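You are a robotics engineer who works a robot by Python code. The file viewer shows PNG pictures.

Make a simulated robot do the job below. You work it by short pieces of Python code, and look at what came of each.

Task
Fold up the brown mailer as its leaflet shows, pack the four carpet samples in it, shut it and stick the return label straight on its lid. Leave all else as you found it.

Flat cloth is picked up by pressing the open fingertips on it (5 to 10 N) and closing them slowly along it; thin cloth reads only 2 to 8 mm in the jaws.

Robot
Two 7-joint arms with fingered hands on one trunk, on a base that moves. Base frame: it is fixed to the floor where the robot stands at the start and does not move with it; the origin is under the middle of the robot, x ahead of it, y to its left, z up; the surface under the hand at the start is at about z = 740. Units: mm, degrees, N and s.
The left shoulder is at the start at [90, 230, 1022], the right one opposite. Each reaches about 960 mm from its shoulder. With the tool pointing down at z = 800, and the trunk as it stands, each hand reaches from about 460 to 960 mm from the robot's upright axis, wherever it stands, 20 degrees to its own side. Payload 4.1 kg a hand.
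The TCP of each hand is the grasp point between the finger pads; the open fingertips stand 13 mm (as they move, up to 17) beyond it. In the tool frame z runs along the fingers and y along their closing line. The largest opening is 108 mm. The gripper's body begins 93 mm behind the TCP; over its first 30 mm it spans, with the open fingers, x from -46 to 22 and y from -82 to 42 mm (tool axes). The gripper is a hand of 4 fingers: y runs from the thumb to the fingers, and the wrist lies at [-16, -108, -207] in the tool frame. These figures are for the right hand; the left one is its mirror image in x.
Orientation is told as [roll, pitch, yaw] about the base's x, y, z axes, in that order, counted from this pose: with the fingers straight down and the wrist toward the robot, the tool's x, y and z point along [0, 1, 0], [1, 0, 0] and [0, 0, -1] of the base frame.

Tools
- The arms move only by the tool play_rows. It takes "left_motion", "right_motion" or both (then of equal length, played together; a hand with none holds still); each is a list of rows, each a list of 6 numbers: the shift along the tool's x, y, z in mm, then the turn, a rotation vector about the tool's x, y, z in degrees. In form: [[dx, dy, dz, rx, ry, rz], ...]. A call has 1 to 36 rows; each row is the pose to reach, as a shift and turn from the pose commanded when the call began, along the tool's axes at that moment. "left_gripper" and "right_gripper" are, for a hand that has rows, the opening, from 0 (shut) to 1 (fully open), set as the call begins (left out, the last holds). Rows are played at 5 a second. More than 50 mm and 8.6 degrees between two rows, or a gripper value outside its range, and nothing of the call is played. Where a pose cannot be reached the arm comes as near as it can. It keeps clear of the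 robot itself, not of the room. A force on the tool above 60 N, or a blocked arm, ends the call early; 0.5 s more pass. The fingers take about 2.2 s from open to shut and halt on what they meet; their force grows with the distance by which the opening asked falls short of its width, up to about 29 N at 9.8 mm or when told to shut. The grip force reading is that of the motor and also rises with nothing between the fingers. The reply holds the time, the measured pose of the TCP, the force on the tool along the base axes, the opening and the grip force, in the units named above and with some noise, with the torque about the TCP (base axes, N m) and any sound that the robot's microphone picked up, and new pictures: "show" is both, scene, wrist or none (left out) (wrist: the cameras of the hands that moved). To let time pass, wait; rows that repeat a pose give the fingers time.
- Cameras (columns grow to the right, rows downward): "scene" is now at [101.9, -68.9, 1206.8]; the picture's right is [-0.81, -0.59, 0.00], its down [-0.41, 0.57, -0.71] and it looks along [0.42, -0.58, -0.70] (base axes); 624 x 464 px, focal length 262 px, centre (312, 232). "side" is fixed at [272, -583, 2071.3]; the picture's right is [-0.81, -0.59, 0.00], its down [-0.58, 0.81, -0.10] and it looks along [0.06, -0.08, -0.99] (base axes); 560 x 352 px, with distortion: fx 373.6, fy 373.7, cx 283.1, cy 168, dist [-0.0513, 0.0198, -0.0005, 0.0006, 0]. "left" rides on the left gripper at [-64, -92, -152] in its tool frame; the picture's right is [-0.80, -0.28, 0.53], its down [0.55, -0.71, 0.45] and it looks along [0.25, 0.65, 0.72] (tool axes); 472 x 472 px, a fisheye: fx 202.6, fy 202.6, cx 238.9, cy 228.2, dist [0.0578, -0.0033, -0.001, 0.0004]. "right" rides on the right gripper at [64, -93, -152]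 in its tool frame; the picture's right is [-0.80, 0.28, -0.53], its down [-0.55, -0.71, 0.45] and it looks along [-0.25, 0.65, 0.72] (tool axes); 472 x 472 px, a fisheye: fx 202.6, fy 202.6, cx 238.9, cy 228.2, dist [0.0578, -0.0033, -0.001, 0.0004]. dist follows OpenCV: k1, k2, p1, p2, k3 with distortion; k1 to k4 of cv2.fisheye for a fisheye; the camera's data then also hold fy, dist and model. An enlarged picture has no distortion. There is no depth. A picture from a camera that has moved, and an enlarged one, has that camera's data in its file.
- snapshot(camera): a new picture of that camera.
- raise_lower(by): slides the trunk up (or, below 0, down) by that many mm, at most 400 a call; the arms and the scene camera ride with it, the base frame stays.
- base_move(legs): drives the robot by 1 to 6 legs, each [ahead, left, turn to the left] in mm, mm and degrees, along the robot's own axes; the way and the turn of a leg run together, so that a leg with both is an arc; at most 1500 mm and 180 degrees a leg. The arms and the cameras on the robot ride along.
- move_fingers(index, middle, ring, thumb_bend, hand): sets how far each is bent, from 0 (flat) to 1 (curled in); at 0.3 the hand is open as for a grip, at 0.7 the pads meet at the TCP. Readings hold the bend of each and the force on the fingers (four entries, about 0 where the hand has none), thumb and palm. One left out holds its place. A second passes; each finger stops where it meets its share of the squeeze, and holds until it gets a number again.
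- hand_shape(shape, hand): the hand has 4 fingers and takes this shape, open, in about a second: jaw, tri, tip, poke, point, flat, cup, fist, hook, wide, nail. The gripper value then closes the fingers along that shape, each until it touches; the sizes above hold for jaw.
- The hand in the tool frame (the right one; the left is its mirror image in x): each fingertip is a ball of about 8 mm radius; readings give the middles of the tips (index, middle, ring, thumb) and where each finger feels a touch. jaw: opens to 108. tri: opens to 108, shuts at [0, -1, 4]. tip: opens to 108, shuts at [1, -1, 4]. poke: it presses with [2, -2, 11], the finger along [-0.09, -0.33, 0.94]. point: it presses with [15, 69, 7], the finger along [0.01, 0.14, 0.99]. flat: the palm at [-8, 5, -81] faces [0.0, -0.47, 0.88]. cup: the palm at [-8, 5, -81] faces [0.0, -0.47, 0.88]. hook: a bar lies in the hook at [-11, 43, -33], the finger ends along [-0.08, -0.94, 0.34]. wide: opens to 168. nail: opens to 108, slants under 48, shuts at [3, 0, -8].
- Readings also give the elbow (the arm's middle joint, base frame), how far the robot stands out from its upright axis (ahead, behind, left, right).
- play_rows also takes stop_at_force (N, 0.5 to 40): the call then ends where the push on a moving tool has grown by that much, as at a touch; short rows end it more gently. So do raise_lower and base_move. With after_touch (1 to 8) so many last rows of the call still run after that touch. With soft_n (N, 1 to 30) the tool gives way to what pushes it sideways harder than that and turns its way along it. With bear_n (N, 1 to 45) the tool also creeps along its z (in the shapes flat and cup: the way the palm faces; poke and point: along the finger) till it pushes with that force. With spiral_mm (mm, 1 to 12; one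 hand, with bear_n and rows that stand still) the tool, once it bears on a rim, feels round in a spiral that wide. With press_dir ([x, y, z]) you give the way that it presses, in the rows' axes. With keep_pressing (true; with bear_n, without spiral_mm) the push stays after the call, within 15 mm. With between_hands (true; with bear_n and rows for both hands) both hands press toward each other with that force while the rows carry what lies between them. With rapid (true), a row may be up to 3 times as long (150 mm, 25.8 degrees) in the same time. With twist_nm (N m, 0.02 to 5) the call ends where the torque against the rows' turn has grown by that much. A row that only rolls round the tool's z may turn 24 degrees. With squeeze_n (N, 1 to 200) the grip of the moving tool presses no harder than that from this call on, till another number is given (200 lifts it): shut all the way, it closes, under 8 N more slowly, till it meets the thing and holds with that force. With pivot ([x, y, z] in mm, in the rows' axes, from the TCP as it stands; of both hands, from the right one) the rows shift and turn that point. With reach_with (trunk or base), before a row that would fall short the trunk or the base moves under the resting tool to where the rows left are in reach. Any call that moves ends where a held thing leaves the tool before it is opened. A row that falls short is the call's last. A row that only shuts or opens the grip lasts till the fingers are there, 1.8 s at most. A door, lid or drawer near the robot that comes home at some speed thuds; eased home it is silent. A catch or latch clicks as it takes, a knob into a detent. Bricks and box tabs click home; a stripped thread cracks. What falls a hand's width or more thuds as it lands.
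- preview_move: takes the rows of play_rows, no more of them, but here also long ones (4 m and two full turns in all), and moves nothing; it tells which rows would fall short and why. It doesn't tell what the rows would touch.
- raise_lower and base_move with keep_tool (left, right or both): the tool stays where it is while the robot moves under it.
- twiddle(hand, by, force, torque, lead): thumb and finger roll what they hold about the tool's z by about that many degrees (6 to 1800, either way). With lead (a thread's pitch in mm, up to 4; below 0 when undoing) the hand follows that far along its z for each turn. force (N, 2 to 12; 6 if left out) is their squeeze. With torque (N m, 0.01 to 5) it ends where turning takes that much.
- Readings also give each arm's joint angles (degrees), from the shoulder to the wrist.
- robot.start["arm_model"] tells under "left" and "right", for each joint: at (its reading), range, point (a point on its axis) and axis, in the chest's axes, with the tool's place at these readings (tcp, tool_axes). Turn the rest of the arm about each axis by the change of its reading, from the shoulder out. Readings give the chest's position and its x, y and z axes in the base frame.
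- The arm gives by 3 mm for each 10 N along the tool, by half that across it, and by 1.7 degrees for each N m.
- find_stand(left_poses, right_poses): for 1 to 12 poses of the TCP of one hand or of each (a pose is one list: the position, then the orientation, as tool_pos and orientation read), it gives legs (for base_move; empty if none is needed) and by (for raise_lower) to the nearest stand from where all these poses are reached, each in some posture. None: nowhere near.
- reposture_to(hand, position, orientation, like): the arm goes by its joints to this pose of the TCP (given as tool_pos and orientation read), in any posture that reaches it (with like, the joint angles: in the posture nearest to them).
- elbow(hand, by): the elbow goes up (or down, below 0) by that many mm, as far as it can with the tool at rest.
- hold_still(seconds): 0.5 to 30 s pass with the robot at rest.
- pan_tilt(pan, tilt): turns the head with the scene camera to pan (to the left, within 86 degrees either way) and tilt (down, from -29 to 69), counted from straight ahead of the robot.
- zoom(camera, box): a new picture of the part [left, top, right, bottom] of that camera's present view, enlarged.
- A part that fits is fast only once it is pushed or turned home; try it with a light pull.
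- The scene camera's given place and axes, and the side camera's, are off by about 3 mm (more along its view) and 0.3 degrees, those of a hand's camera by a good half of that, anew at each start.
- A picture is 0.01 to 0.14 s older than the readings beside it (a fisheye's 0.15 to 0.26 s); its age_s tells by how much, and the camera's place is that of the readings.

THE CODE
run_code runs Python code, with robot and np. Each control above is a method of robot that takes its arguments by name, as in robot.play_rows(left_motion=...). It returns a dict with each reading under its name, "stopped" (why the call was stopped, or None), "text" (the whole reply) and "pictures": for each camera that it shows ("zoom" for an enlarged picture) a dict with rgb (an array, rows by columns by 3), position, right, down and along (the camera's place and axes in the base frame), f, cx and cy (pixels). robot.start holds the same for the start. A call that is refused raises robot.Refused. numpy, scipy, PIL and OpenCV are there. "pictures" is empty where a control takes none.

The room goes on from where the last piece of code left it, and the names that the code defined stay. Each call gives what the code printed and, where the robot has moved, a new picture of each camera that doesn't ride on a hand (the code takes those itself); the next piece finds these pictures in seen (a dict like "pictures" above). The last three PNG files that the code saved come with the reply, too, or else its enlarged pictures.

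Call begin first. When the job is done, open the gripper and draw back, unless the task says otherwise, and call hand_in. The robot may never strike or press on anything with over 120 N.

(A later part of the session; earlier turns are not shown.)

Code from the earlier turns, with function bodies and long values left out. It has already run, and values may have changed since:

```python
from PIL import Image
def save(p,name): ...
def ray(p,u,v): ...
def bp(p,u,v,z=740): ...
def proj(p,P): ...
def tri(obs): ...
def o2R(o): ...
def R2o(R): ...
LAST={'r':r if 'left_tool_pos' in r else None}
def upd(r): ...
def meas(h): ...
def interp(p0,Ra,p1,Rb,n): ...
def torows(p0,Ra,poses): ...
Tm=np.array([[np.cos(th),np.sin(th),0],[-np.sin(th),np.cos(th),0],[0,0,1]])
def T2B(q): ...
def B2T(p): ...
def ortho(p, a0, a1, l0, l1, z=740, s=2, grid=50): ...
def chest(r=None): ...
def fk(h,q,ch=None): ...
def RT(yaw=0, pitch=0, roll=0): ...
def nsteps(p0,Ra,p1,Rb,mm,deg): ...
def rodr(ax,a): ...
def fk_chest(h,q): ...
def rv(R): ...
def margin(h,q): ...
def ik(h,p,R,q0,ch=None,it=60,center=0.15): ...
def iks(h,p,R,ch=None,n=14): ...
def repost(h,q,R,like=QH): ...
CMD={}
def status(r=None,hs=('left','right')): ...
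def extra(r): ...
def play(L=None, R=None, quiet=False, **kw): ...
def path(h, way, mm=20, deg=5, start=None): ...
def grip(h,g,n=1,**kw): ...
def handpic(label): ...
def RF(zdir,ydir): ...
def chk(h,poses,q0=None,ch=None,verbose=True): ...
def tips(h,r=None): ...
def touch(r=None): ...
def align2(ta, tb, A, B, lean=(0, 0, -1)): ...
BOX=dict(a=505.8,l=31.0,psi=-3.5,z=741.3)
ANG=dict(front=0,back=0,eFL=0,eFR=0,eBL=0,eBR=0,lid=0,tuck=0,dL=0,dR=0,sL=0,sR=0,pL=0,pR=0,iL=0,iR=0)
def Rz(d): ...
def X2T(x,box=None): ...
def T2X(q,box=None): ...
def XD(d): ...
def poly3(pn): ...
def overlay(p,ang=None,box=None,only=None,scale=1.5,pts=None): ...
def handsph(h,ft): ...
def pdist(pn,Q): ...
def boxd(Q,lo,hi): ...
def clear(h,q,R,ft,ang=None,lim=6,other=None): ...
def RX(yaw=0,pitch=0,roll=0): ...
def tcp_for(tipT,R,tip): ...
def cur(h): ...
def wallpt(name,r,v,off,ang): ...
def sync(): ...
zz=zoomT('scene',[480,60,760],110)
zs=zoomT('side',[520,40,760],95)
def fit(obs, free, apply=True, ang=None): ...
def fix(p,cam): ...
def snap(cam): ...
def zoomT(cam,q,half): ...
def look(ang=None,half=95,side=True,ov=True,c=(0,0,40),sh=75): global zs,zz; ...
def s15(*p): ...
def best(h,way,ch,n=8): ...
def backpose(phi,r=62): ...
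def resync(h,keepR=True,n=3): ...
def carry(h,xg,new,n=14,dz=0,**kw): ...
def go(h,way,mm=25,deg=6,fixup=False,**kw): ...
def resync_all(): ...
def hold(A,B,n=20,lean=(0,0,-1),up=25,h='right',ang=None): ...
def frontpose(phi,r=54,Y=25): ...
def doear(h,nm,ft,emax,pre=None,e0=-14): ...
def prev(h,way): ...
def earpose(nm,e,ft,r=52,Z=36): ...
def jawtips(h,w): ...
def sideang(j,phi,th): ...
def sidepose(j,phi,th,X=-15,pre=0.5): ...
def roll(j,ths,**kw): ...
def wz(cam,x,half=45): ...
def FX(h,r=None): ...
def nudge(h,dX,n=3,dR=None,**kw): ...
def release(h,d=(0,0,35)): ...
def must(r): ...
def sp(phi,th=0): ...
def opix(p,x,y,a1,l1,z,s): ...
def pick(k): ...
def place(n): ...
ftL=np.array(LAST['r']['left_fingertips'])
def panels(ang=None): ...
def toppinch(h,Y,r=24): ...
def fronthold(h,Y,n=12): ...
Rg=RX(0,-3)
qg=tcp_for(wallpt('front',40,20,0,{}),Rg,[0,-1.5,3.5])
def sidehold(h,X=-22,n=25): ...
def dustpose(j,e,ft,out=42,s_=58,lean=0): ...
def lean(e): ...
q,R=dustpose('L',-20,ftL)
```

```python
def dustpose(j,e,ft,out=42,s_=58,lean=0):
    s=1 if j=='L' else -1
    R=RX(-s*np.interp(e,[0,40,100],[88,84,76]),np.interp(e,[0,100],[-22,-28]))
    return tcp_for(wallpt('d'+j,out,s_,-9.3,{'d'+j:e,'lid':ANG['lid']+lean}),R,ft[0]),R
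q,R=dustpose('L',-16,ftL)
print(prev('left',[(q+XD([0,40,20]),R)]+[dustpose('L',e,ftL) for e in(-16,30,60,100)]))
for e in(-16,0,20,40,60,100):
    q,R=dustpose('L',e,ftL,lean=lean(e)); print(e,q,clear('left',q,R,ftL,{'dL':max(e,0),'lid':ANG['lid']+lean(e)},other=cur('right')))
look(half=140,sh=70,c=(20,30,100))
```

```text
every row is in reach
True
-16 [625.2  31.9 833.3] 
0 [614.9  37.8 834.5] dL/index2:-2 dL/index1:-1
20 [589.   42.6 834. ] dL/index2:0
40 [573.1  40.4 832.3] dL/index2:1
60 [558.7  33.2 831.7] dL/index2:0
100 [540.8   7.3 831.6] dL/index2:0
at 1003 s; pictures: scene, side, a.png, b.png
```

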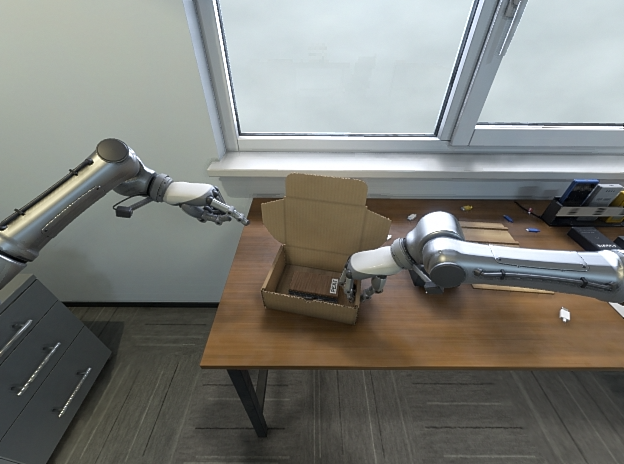

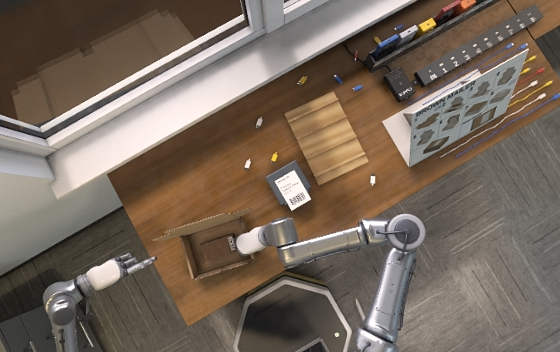

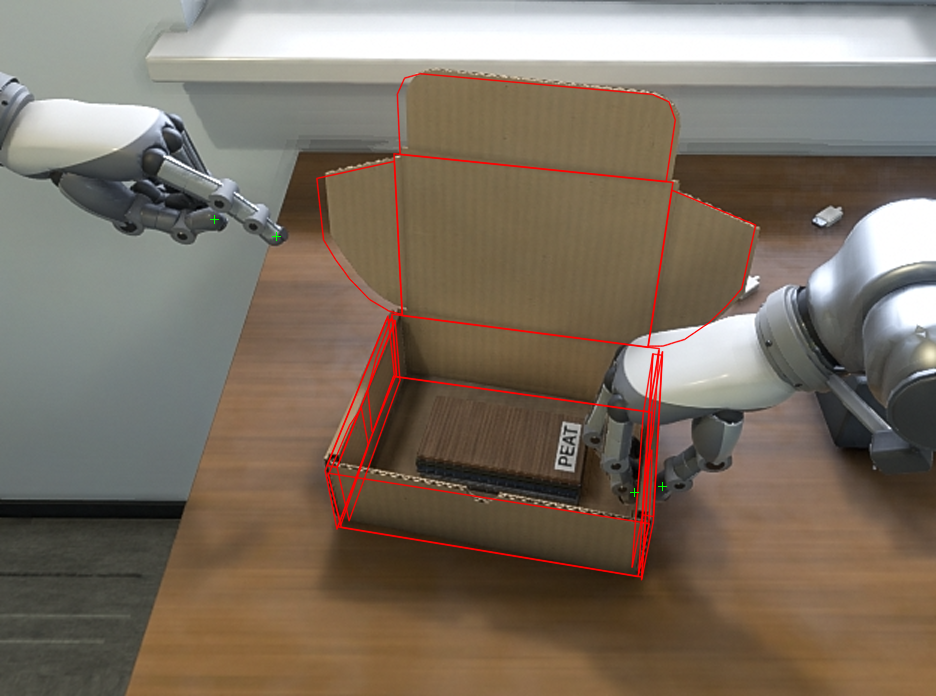

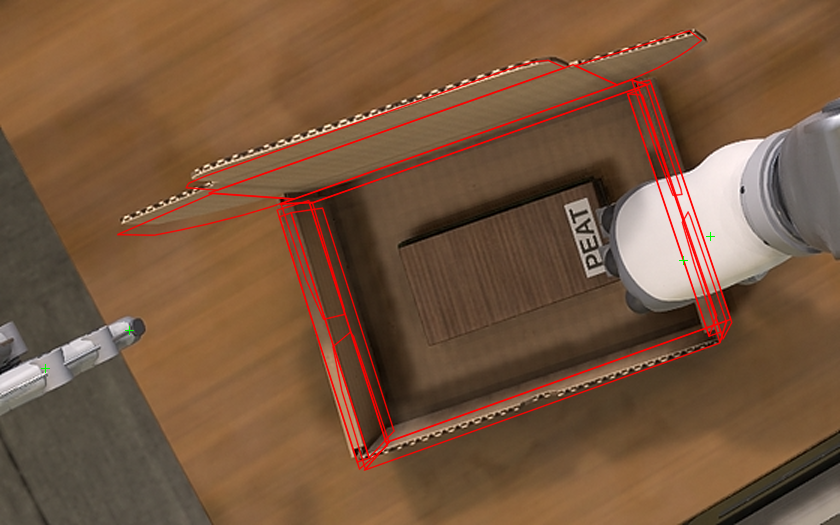

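```python
BOX.update(a=477,l=-151,psi=-10.8)
q,R=dustpose('L',-18,ftL)
q1=B2T(CMD['left'][0]); must(go('left',[(q1+XD([20,30,0]),None),(q+XD([0,40,20]),R)],fixup=True,quiet=True)); must(go('left',[(q,R)],mm=10))
must(go('left',[dustpose('L',e,ftL,lean=lean(e)) for e in(0,10,20,30,45)],mm=5,deg=3)); print(touch(),FX('right'))
look({'dL':45,'lid':5},half=140,sh=70,c=(20,30,100))
```

```text
L [633.4  24.4 833. ] F [-0.2  0.5 -1. ] w 0.0 ff [0.1, 0.0, 0.0, 0.0, 0.0, 0.0] q [63, 39, -34, 59, 117, -88, -73]
L [576.5  35.6 831.3] F [ 2.8  2.9 -0.2] w 0.0 ff [3.3, 0.1, 0.0, 0.0, 0.1, 0.0] q [52, 49, -33, 82, 122, -77, -64]
{'left': [[-19.9, 72.2, 5.8], None, None, None], 'right': [[8.6, 1.4, 3.1], [-9.8, 0.9, 3.3], [-26.8, 0.1, -0.4], [0.1, -8.4, 3.4]]} [-3.6 -5.4 19. ]
at 1013 s; pictures: scene, side, a.png, b.png
```

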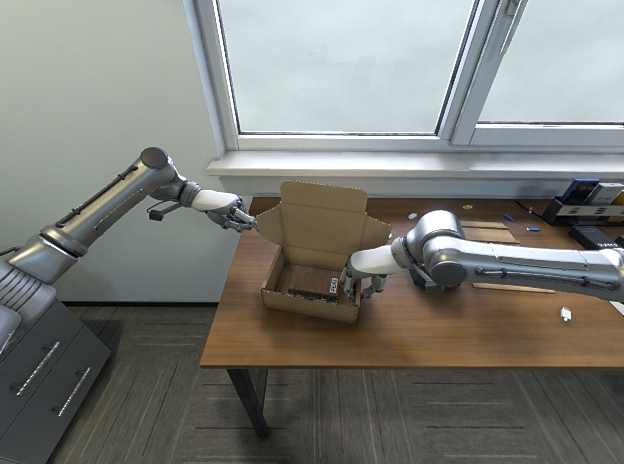

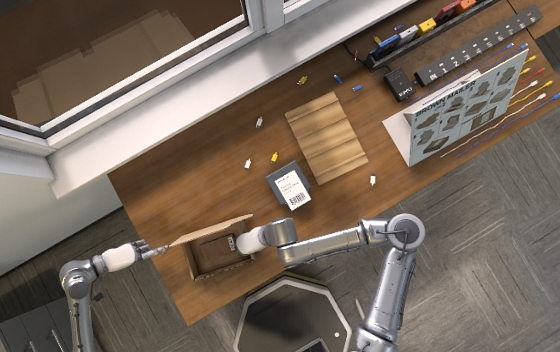

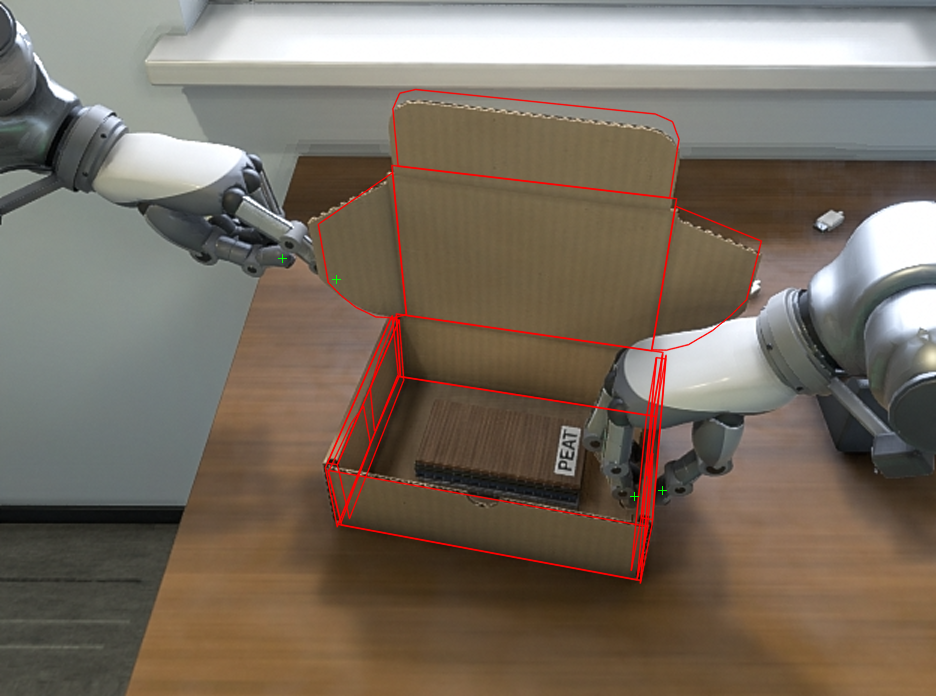

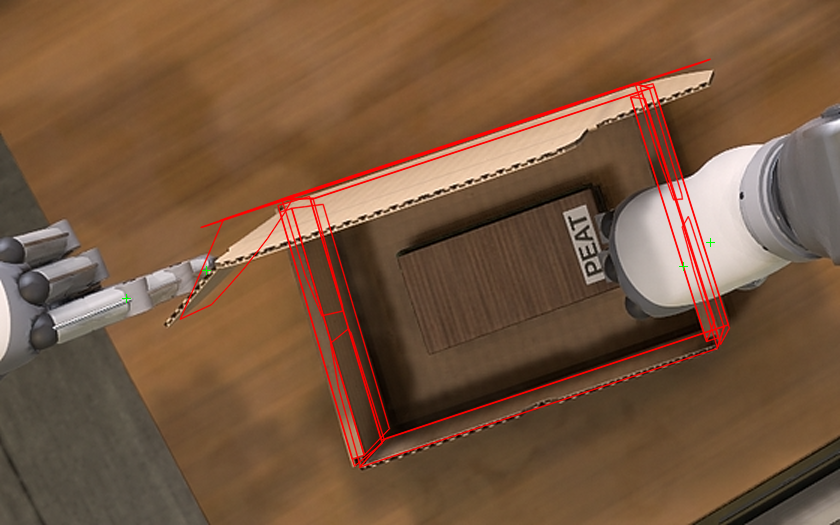

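```python
def lean(e): return float(np.interp(e,[0,20,50,75,95],[0,9,9,7,3]))
must(go('left',[dustpose('L',e,ftL,lean=lean(e)) for e in(55,65,75)],mm=4,deg=3)); print(touch(),FX('left'))
za=zoomT('side',X2T([20,30,110]),70); Image.fromarray(overlay(za,{'dL':75,'lid':5})).save('c.png')
must(go('left',[dustpose('L',e,ftL,lean=lean(e)) for e in(85,95)],mm=4,deg=3)); print(touch(),FX('left'))
look({'dL':95,'lid':1},half=140,sh=70,c=(20,30,100))
```

```text
L [555.1  23.5 826.9] F [ 0.6  2.3 -0.4] w 0.0 ff [2.7, 0.1, 0.0, 0.0, 0.1, 0.1] q [47, 52, -33, 91, 121, -68, -59]
{'left': [[-20.5, 74.3, 6.0], None, None, None], 'right': [[8.8, 1.9, 2.5], [-9.3, 1.3, 3.0], [-28.3, 0.6, 0.6], [0.6, -8.1, 2.9]]} [ 0.2  2.3 -0.4]
L [549.2   9.5 829.2] F [ 0.1  1.9 -0.5] w 0.0 ff [2.4, 0.0, 0.1, 0.1, 0.1, 0.1] q [46, 52, -33, 96, 120, -63, -56]
{'left': [[-21.4, 73.9, 5.9], None, None, None], 'right': [[8.9, 1.3, 3.1], [-10.1, 0.7, 3.5], [-28.1, 0.8, 0.1], [-0.1, -7.9, 3.3]]} [-0.3  1.9 -0.5]
at 1016 s; pictures: scene, side, c.png, a.png, b.png
```

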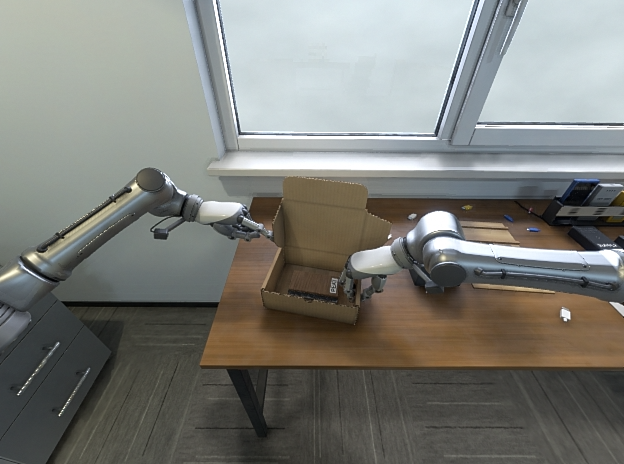

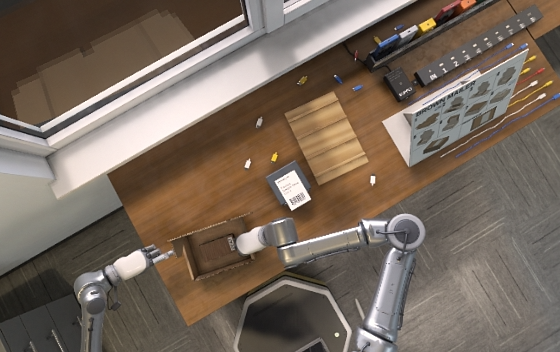

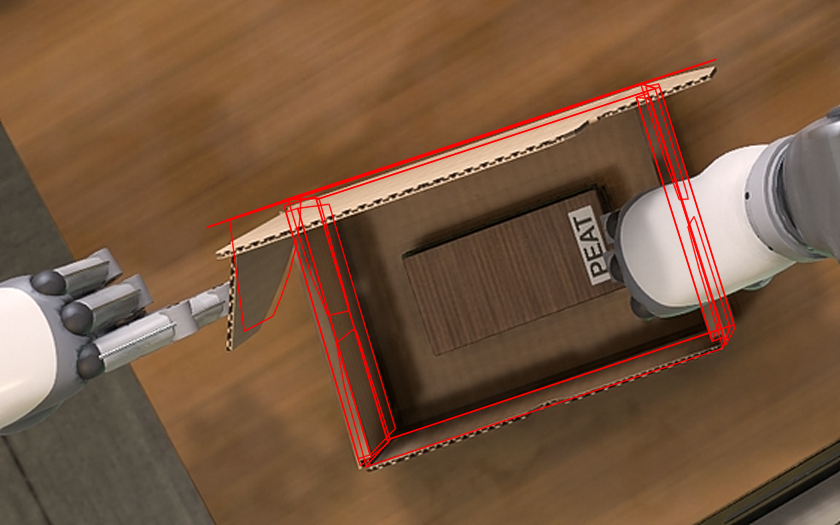

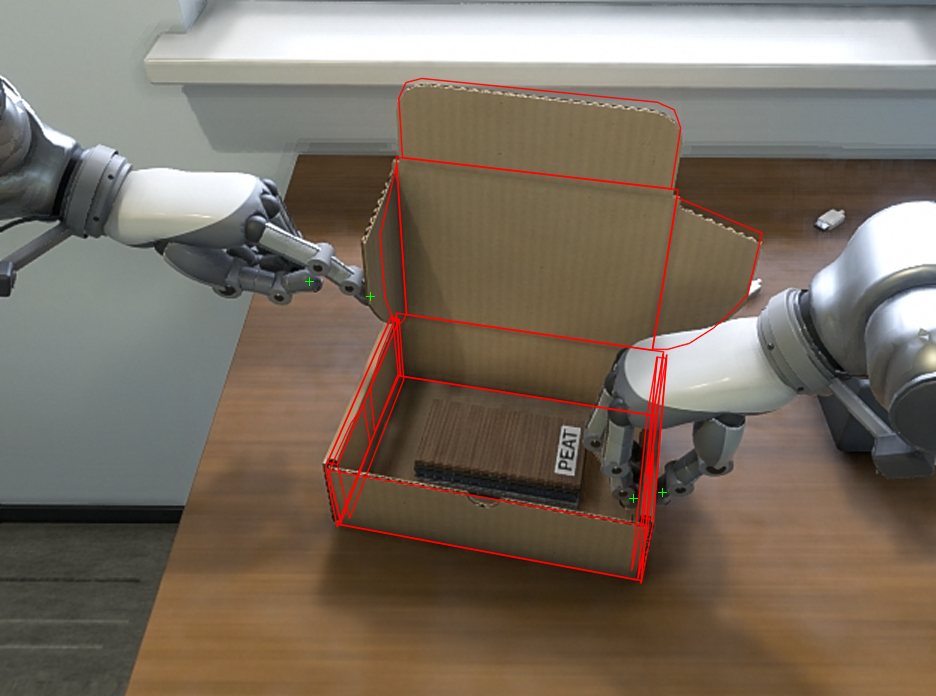

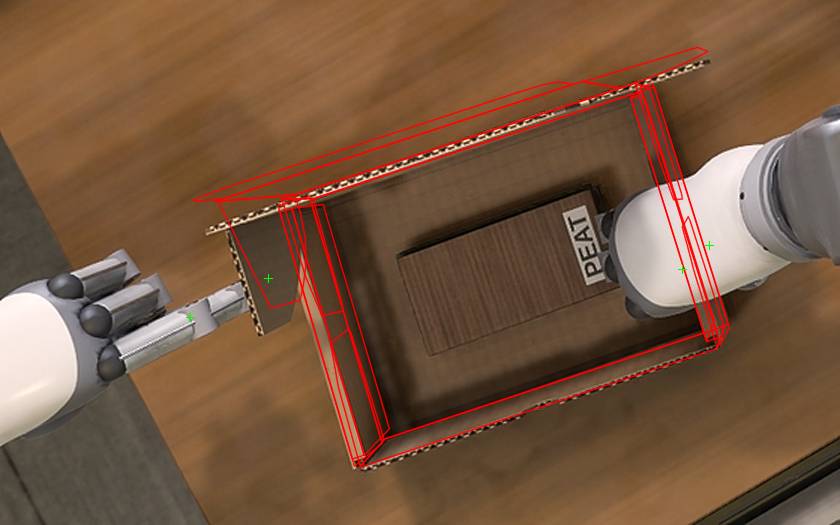

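```python
fit([(zs,('dL',59,117),s15(260,334)),(zz,('dL',59,117),s15(362,242)),(zs,('dR',59,117),s15(708,63)),(zz,('dR',59,117),s15(760,240)),(zs,('tuck',45,92.5),s15(207,233))],['lid','dL','dR'],ang={'dL':88},apply=False)
must(go('left',[dustpose('L',e,ftL,lean=6) for e in(102,110)],mm=4,deg=3)); print(touch(),FX('left'))
za=zoomT('side',X2T([20,30,110]),70); Image.fromarray(overlay(za,{'dL':100,'lid':4})).save('c.png')
q,R=dustpose('L',60,ftL,lean=6)
must(go('left',[dustpose('L',85,ftL,lean=6),(q,R),(q+XD([0,50,10]),R)],mm=8))
look({'dL':66,'lid':3},half=140,sh=70,c=(20,30,100))
```

```text
{'lid': 5.9, 'dL': 85.1, 'dR': -0.6} res [0, -2, -1, 4, -4, 1, 1, 1, -3, 0]
L [541.7   0.2 827.5] F [ 1.8  2.1 -0.3] w 103.8 ff [2.9, 0.1, 0.1, 0.0, 0.1, 0.1] q [45, 52, -33, 98, 118, -61, -54]
{'left': [[-9.8, 75.0, 6.4], None, None, None], 'right': [[8.4, 2.3, 2.7], [-10.2, 1.6, 2.9], [-27.7, 0.6, 0.4], [-0.1, -7.7, 3.6]]} [ 1.4  2.4 -0.3]
L [576.5  79.8 840.4] F [ 0.5 -0.2  0.5] w 103.8 ff [0.1, 0.1, 0.1, 0.0, 0.0, 0.0] q [51, 52, -31, 80, 124, -79, -66]
at 1021 s; pictures: scene, side, c.png, a.png, b.png
```

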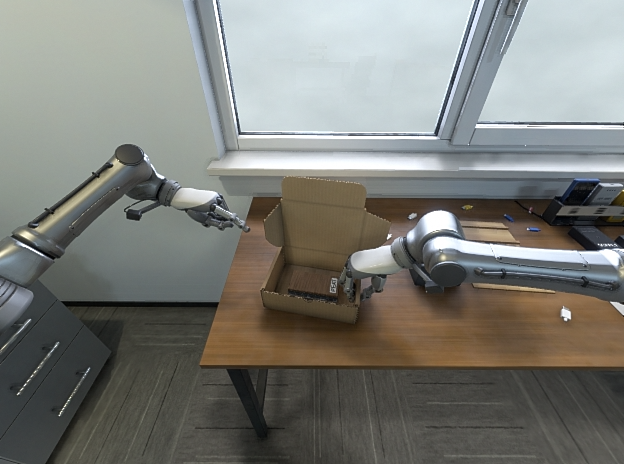

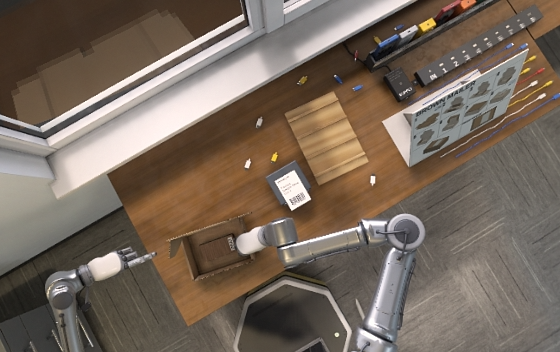

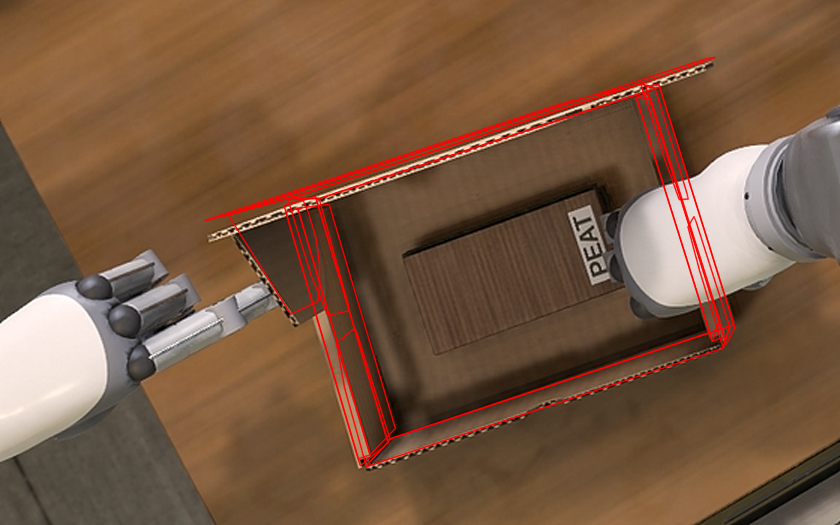

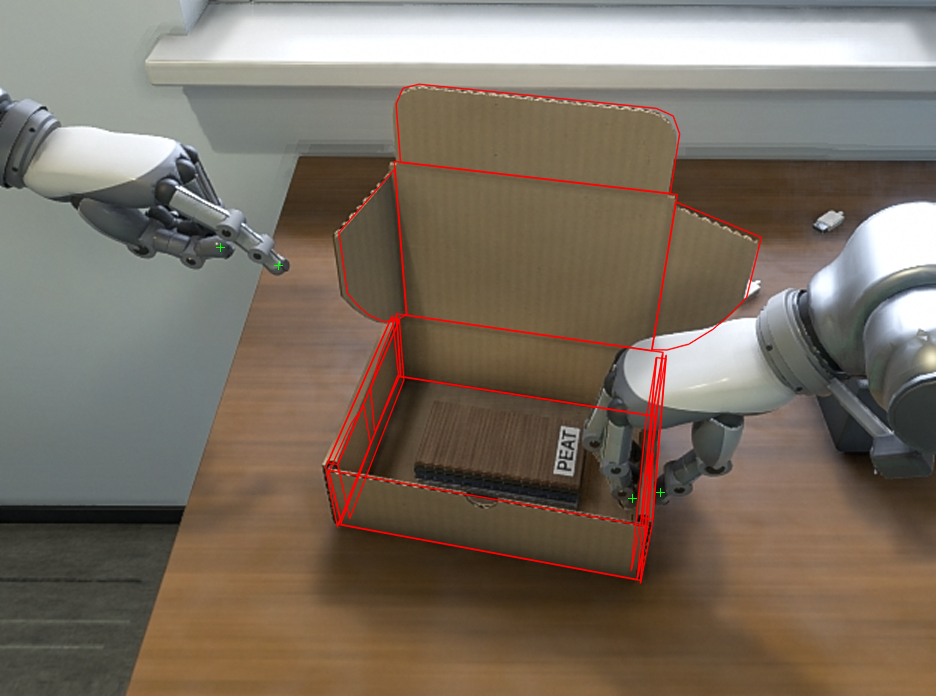

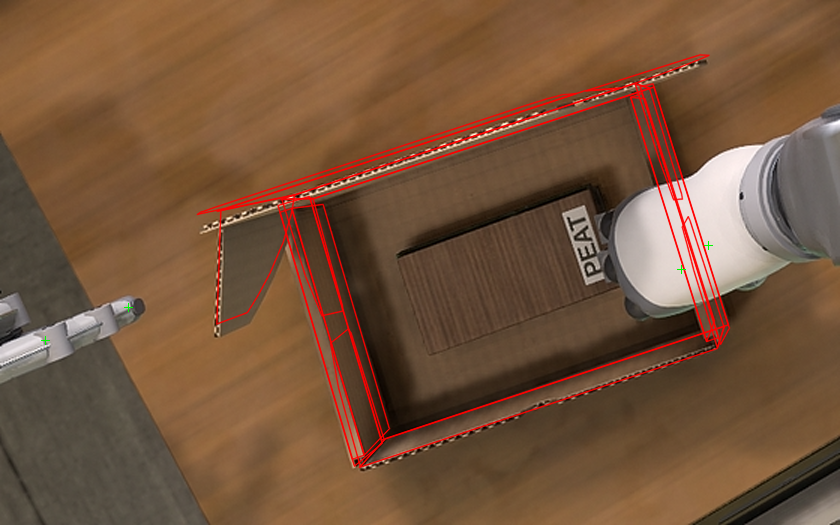

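```python
ANG.update(dL=66,lid=5)
def unhold(h,s):
    p,R=meas(h); CMD[h]=(p,R)
    r=play(**{h[0].upper():[(p+np.array([0,0,6.]),R)]*4},quiet=True); print('unload F',FX(h))
    CMD[h]=meas(h); grip(h,0.33,5,quiet=True); release(h,(0,0,62)); q=B2T(CMD[h][0]); must(go(h,(q+XD([-25,s*70,40]),None),quiet=True))
def unhold(h,s):
    CMD[h]=meas(h); grip(h,0.33,5,quiet=True); status(hs=(h,)); release(h,(0,0,68)); q=B2T(CMD[h][0]); must(go(h,(q+XD([-25,s*70,40]),None),quiet=True))
unhold('right',-1)
upd(robot.hand_shape(shape='point',hand='right')); ftRp=np.array(LAST['r']['right_fingertips'])
q=B2T(CMD['left'][0]); must(go('left',(q+XD([-90,10,30]),RX(-80,-10)),quiet=True))
upd(robot.hand_shape(shape='jaw',hand='left'))
look(half=140,sh=70,c=(20,0,100))
```

```text
!! off target right [  1.2  -1.3 -10.4]
R [ 436.1 -247.8  766.8] F [-0.1 -0.6  0.7] w 35.6 ff [0.0, 0.2, 0.0, 0.0, 0.1, 0.0] q [57, 65, -69, 129, 79, -40, -6]
  !! off target left [ 1.6  1.  -5.1]
at 1031 s; pictures: scene, side, a.png, b.png
```

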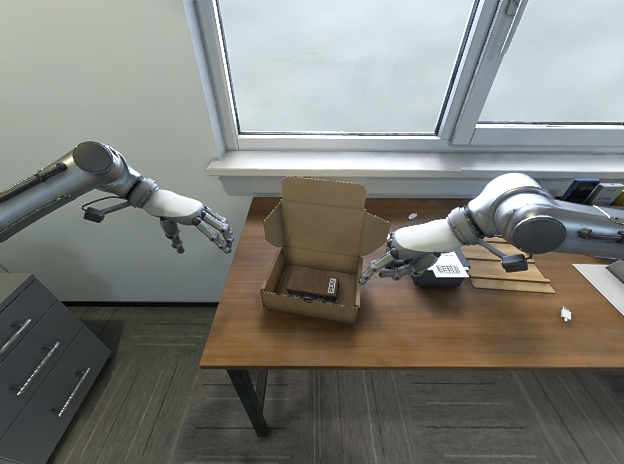

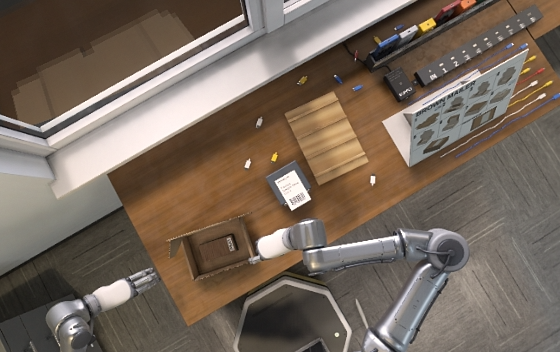

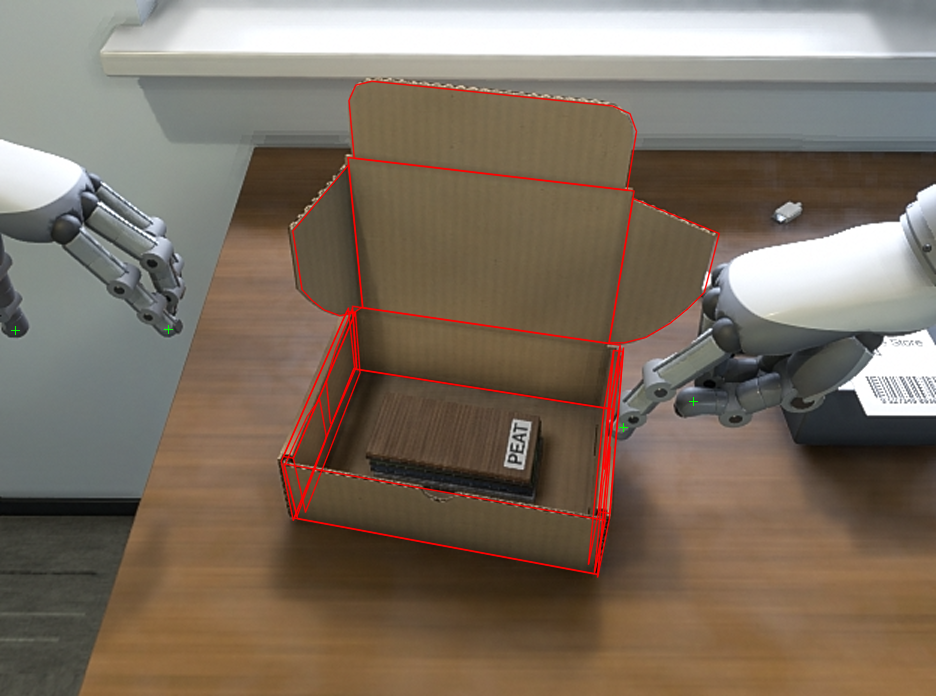

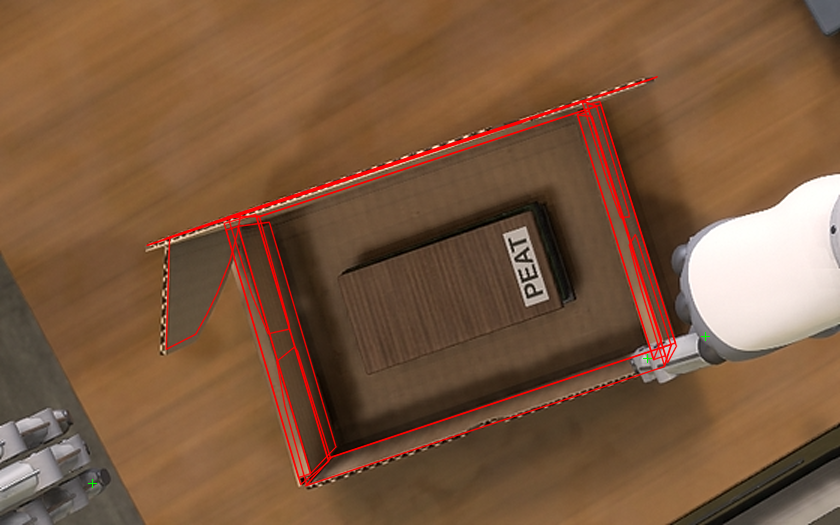

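```python
BOX['l']+=1
def sidehold(h,X=-22,n=25,g=0.26,Z=44):
    s=1 if h=='left' else -1
    grip(h,g,2,quiet=True)
    Rg=RX(-90*s,-6); qg=tcp_for(X2T([X,s*104.5,Z]),Rg,[0,-1,3.5])
    print(clear(h,qg,Rg,jawtips(h,g*108),lim=10),'|',clear(h,qg+[0,0,55],Rg,jawtips(h,g*108),lim=10)); assert prev(h,[(qg+XD([-25,s*40,80]),Rg),(qg+[0,0,55],Rg),(qg,Rg)])
    must(go(h,[(qg+XD([-25,s*40,80]),Rg),(qg+[0,0,55],Rg)],fixup=True,quiet=True)); must(go(h,[(qg,Rg)],mm=10,quiet=True))
    must(grip(h,0.0,5,squeeze_n=200,quiet=True))
    r=play(**{h[0].upper():[CMD[h]]*10},bear_n=n,keep_pressing=True); print(T2X(tips(h)))
q=B2T(CMD['right'][0]); must(go('right',(q+XD([10,-70,20]),None),quiet=True))
sidehold('left',X=-36,n=20)
def lean(e): return float(np.interp(e,[0,20,50,75,95],[0,7,6,4,1]))
for e in(-18,0,20,40,60,100):
    q,R=dustpose('R',e,ftRp,lean=lean(e)); print(e,q,clear('right',q,R,ftRp,{'dR':max(e,0),'lid':ANG['lid']+lean(e)},other=cur('left'),lim=12))
q,R=dustpose('R',-18,ftRp)
way=[(q+XD([-60,-70,40]),R),(q+XD([0,-50,25]),R)]
print([clear('right',a,b,ftRp,lim=20) for a,b in way]); prev('right',way+[dustpose('R',e,ftRp) for e in(-18,30,60,100)])
look(half=140,sh=70,c=(20,0,100))
```

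```text
sL/thumb2:8 iL/index2:10 iL/ring2:10 | 
every row is in reach
L [460.5 -44.  787.7] F [-2.8  3.1 20. ] w 1.8 ff [17.6, 8.7, 4.2, 0.0, 33.6, 0.0] q [51, 51, -47, 114, 101, -68, -40]
[[-45.3  94.4  42. ]
 [-26.5  93.1  42.7]
 [ -8.7  94.3  47.2]
 [-36.1 113.6  42.3]]
-18 [ 550.1 -364.9  841.5] 
0 [ 536.9 -367.4  841.3] dR/index1:0 dR/index2:1
20 [ 513.1 -363.3  838.4] dR/index2:1 dR/index1:10
40 [ 498.6 -355.7  835.5] dR/index2:0
60 [ 487.1 -344.   833.4] dR/index2:1
100 [ 479.9 -313.9  833.1] dR/index2:1
['', '']
every row is in reach
at 1046 s; pictures: scene, side, a.png, b.png
```

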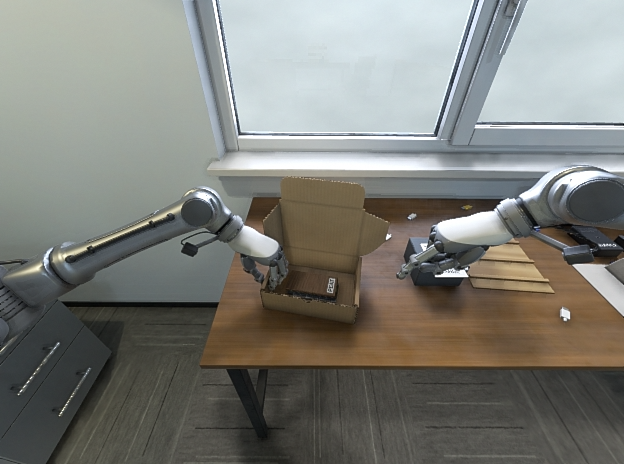

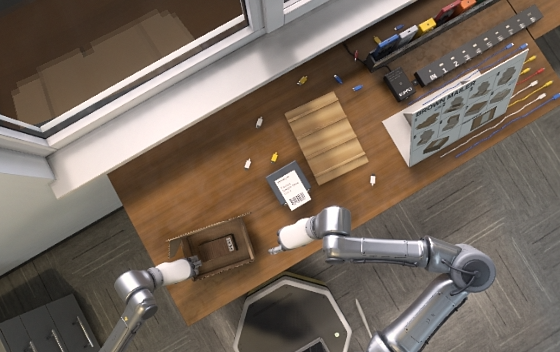

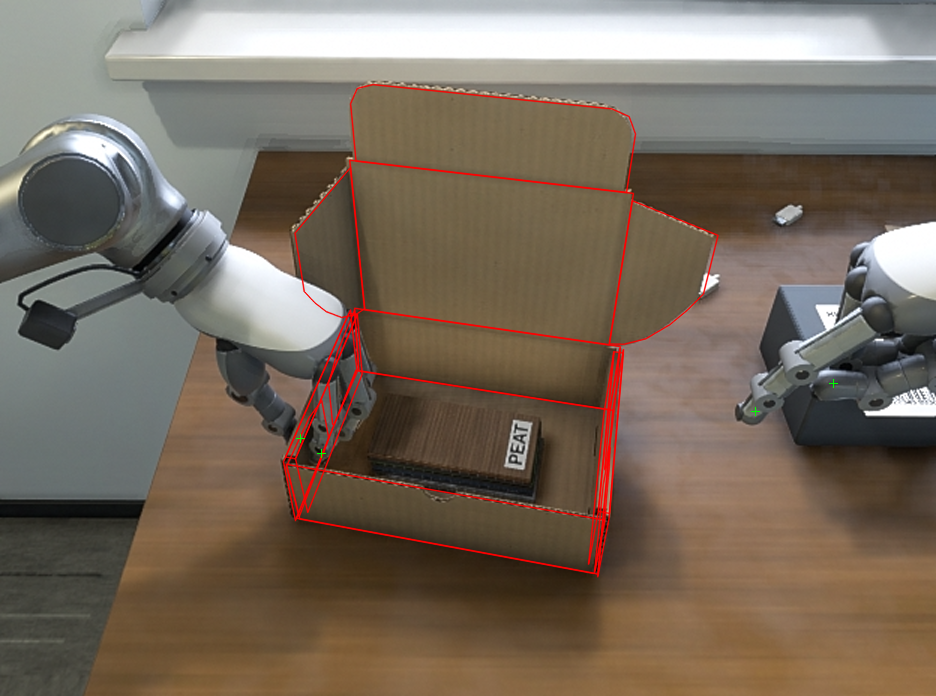

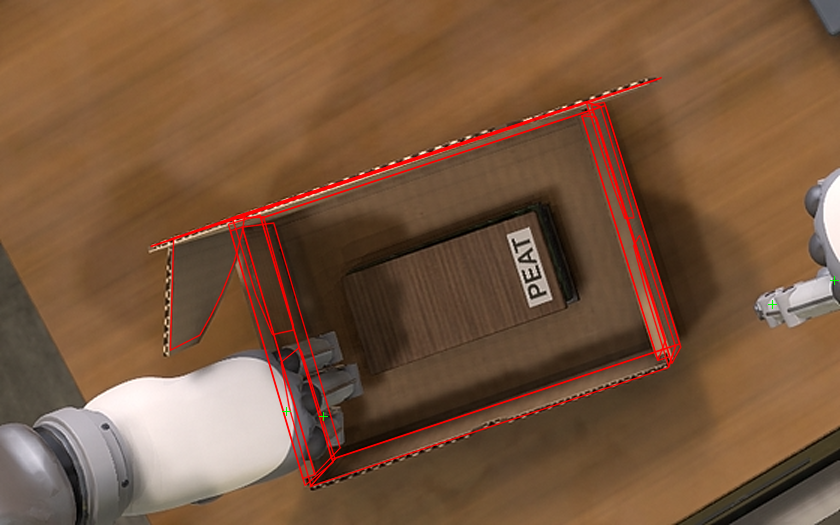

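```python
must(go('right',way,fixup=True,quiet=True)); must(go('right',[dustpose('R',-18,ftRp)],mm=10))
for seg in([0,10,20,30,45],[55,65,75],[85,95,102]):
    must(go('right',[dustpose('R',e,ftRp,lean=lean(e)) for e in seg],mm=4,deg=3)); print(touch()['right'] if 'right' in touch() else None)
look({'dR':97,'lid':6},half=140,sh=70,c=(20,-20,100))
```

```text
!! off target right [-0.2 -5.4  1.4]
R [ 549.7 -361.8  841.5] F [ 0.7 -0.1  0. ] w 103.6 ff [0.0, 0.0, 0.0, 0.0, 0.1, 0.0] q [56, 72, -54, 102, 130, -45, -55]
R [ 494.1 -352.3  836. ] F [ 2.9 -3.3  0.5] w 103.6 ff [4.6, 0.0, 0.0, 0.1, 0.0, 0.1] q [53, 80, -57, 118, 130, -30, -50]
[[19.4, 72.8, 6.1], None, None, None]
R [ 481.1 -332.1  834.7] F [ 3.7 -7.1  2.4] w 103.6 ff [8.9, 0.1, 0.1, 0.1, 0.1, 0.1] q [56, 82, -64, 125, 121, -19, -40]
[[18.9, 68.9, 3.9], None, None, None]
  !! off target right [-1.1 -2.4  5.3]
R [ 479.  -314.8  838.4] F [  2.5 -27.8   8.3] w 103.6 ff [32.9, 0.0, 0.0, 0.0, 0.1, 0.0] q [64, 83, -80, 129, 106, -5, -25]
[[17.0, 59.6, 7.6], None, None, None]
at 1061 s; pictures: scene, side, a.png, b.png
```

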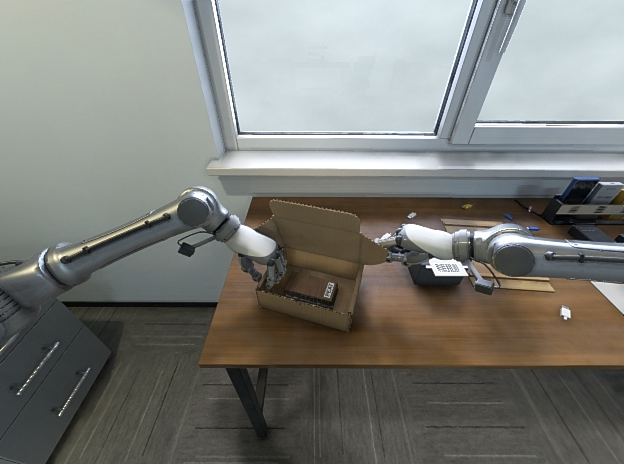

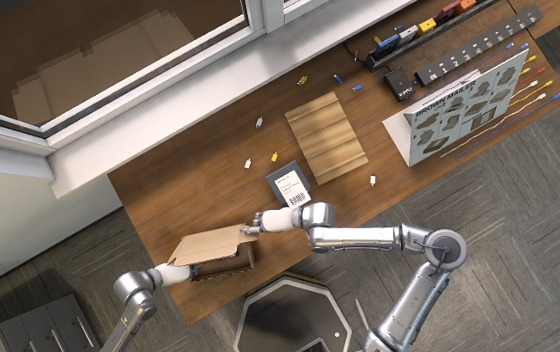

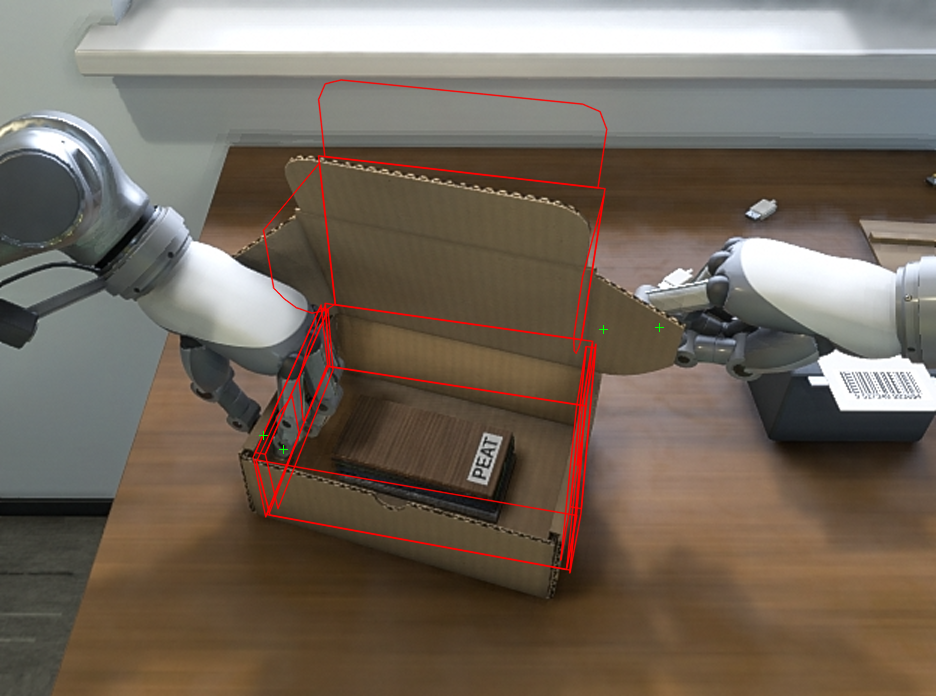

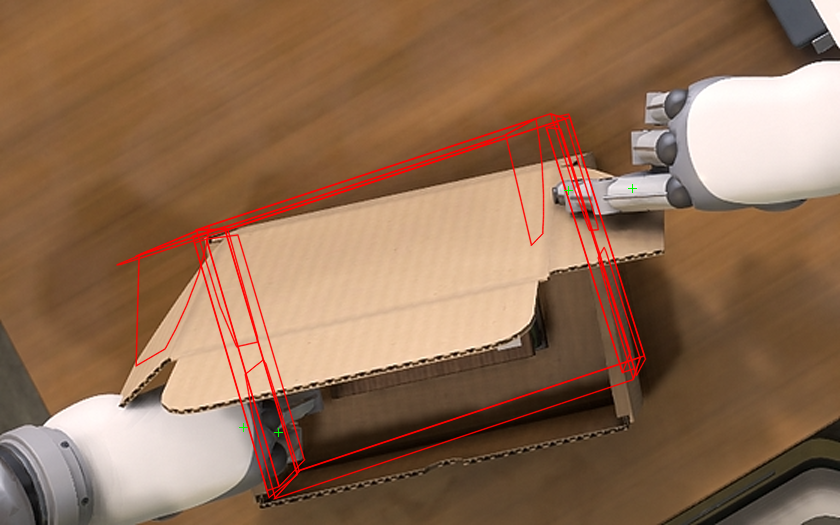

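```python
CMD['right']=meas('right'); q=B2T(CMD['right'][0])
must(go('right',[(q+XD([12,-15,8]),None),(q+XD([45,-45,25]),None),(q+XD([45,-90,45]),None)],mm=6)); resync('right')
BOX.update(a=468,l=-143,psi=-15.5)
look({'lid':15,'dL':50,'dR':5},half=140,sh=70,c=(20,0,100))
```

```text
!! off target right [ 1.4  7.4 -3.2]
R [ 507.8 -404.3  880.2] F [0.1 0.  0.7] w 0.0 ff [0.1, 0.1, 0.1, 0.0, 0.1, 0.0] q [44, 86, -44, 116, 134, -32, -49]
at 1067 s; pictures: scene, side, a.png, b.png
```

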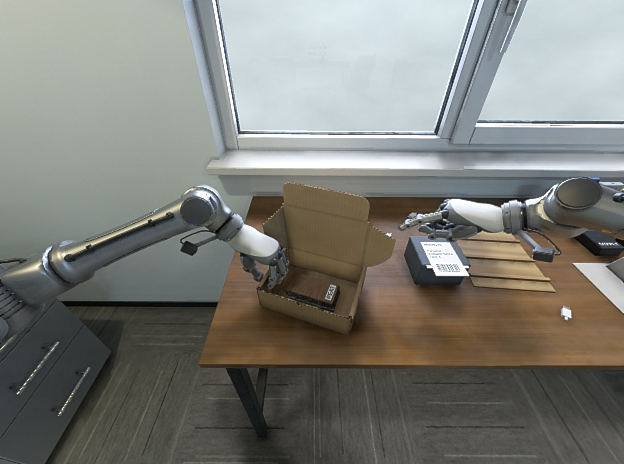

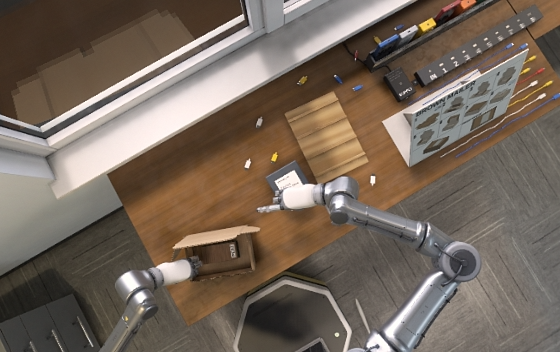

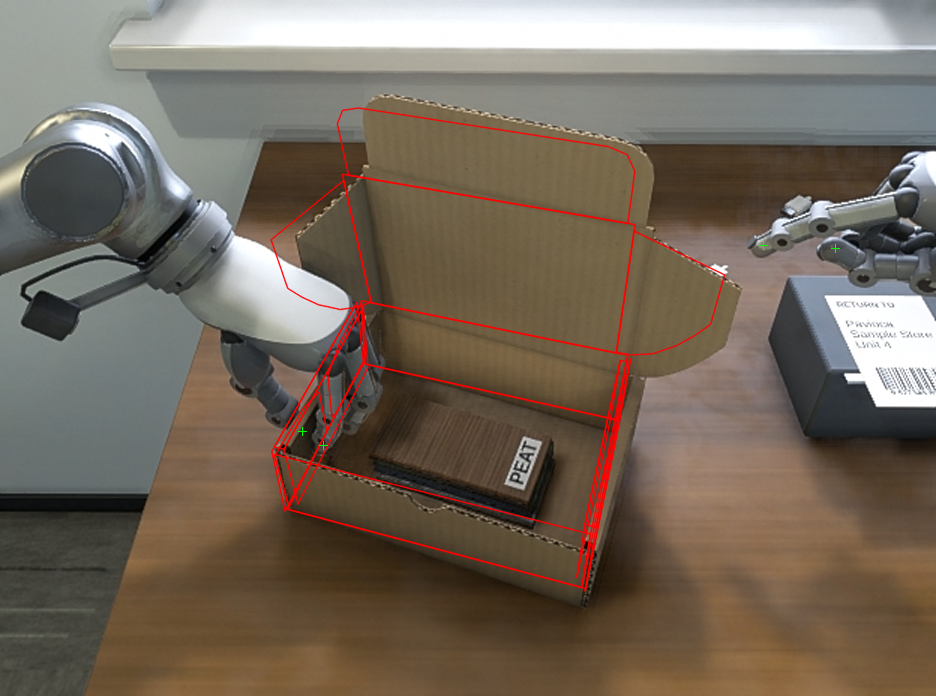

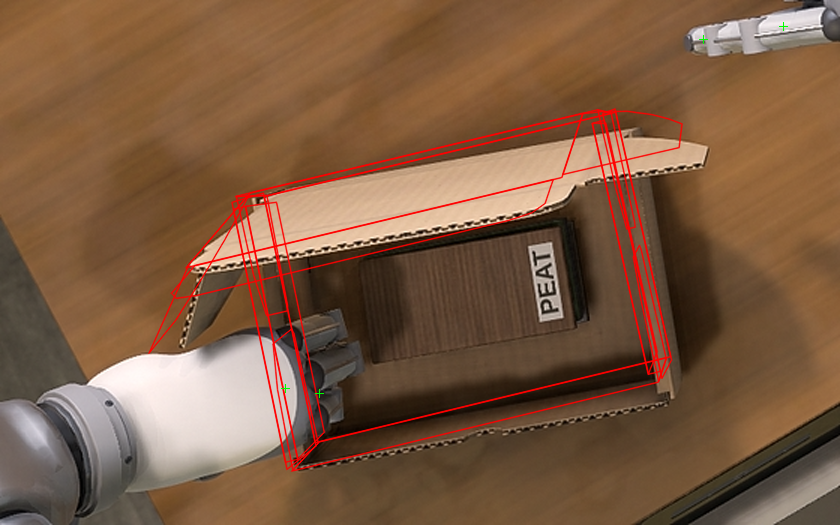

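```python
fit([(zs,('sR',68,-76),s15(672,399)),(zs,('sR',68,76),s15(637,128)),(zs,('sL',68,-76),s15(290,468)),(zz,('sL',68,-76),s15(274,452)),(zz,('sR',0,-76),s15(587,606)),(zs,('dR',59,117),s15(705,165)),(zz,('dR',59,117),s15(741,285)),(zs,('dL',59,117),s15(183,347)),(zz,('dL',59,117),s15(297,237)),(zs,('lid',143,-97),s15(582,186)),(zz,('lid',143,-97),s15(647,227))],['a','l','psi','lid','dL','dR'],ang={'lid':12,'dL':55})
Image.fromarray(overlay(zs)).save('a.png')
def wingpinch(e,lid,out=38,s_=95,lag=0):
    A={'dR':e,'lid':lid}; R=RX(-np.interp(e,[0,30,100],[0,36,80]),0)
    R=Tm.T@rodr(XD([0,1,0]),np.radians(-np.interp(e,[0,60,100],[max(lid-4,0),4,8])))@Tm@R
    return tcp_for(wallpt('dR',out,s_,0,A),R,[0,-2,3.5]),R,A
seqw=[(ANG['dR'],ANG['lid']),(10,-3),(30,-3),(60,-2),(85,0),(101,0)]
for e,lid in seqw:
    q,R,A=wingpinch(e,lid); print(e,q,clear('right',q,R,jawtips('right',2),A,other=cur('left'),lim=12))
print(best('right',[wingpinch(*p)[:2] for p in seqw],chest(),n=14))
status()
```

```text
{'a': 459.9, 'l': -148.6, 'psi': -19.0, 'lid': 12.2, 'dL': 61.8, 'dR': 5.8} res [0, 0, -6, 2, 1, -1, 1, 0, -1, 2, -1, -1, 0, 2, 0, -1, -1, 3, 2, -2, 3, 3]
5.830047832135201 [ 475.4 -296.8  906.4] dR/thumb2:-2 dR/index2:1 dR/middle2:2 dR/ring2:3
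10 [ 497.  -304.   907.8] dR/thumb2:-2 dR/index2:1 dR/middle2:2 dR/ring2:3
30 [ 486.2 -296.3  909.3] dR/thumb2:-2 dR/middle2:1 dR/index2:2 dR/ring2:2
60 [ 475.3 -278.4  910.6] dR/thumb2:-2 dR/index2:0 dR/middle2:3 dR/ring2:5
85 [ 471.9 -260.8  910.1] dR/thumb2:-2 dR/index2:-1 dR/middle2:4 dR/ring2:9
101 [ 475.4 -251.   910. ] dR/index2:-3 dR/thumb2:-2 dR/middle2:5 dR/ring2:11
[(16, [110, 56, -99, 121, -115, 85, -63], [115, 35, -110, 91, -75, 99, -11], 1241)]
L [460.  -43.5 785.1] F [-1.7  2.6 19.1] w 2.4 ff [16.0, 9.5, 4.4, 0.0, 32.2, 0.0] q [52, 52, -47, 114, 101, -68, -40]
R [ 507.7 -404.2  880. ] F [ 0.7 -0.2 -0.6] w 0.0 ff [0.0, 0.0, 0.0, 0.0, 0.1, 0.0] q [44, 86, -44, 116, 134, -32, -49]
at 1067 s; pictures: a.png
```

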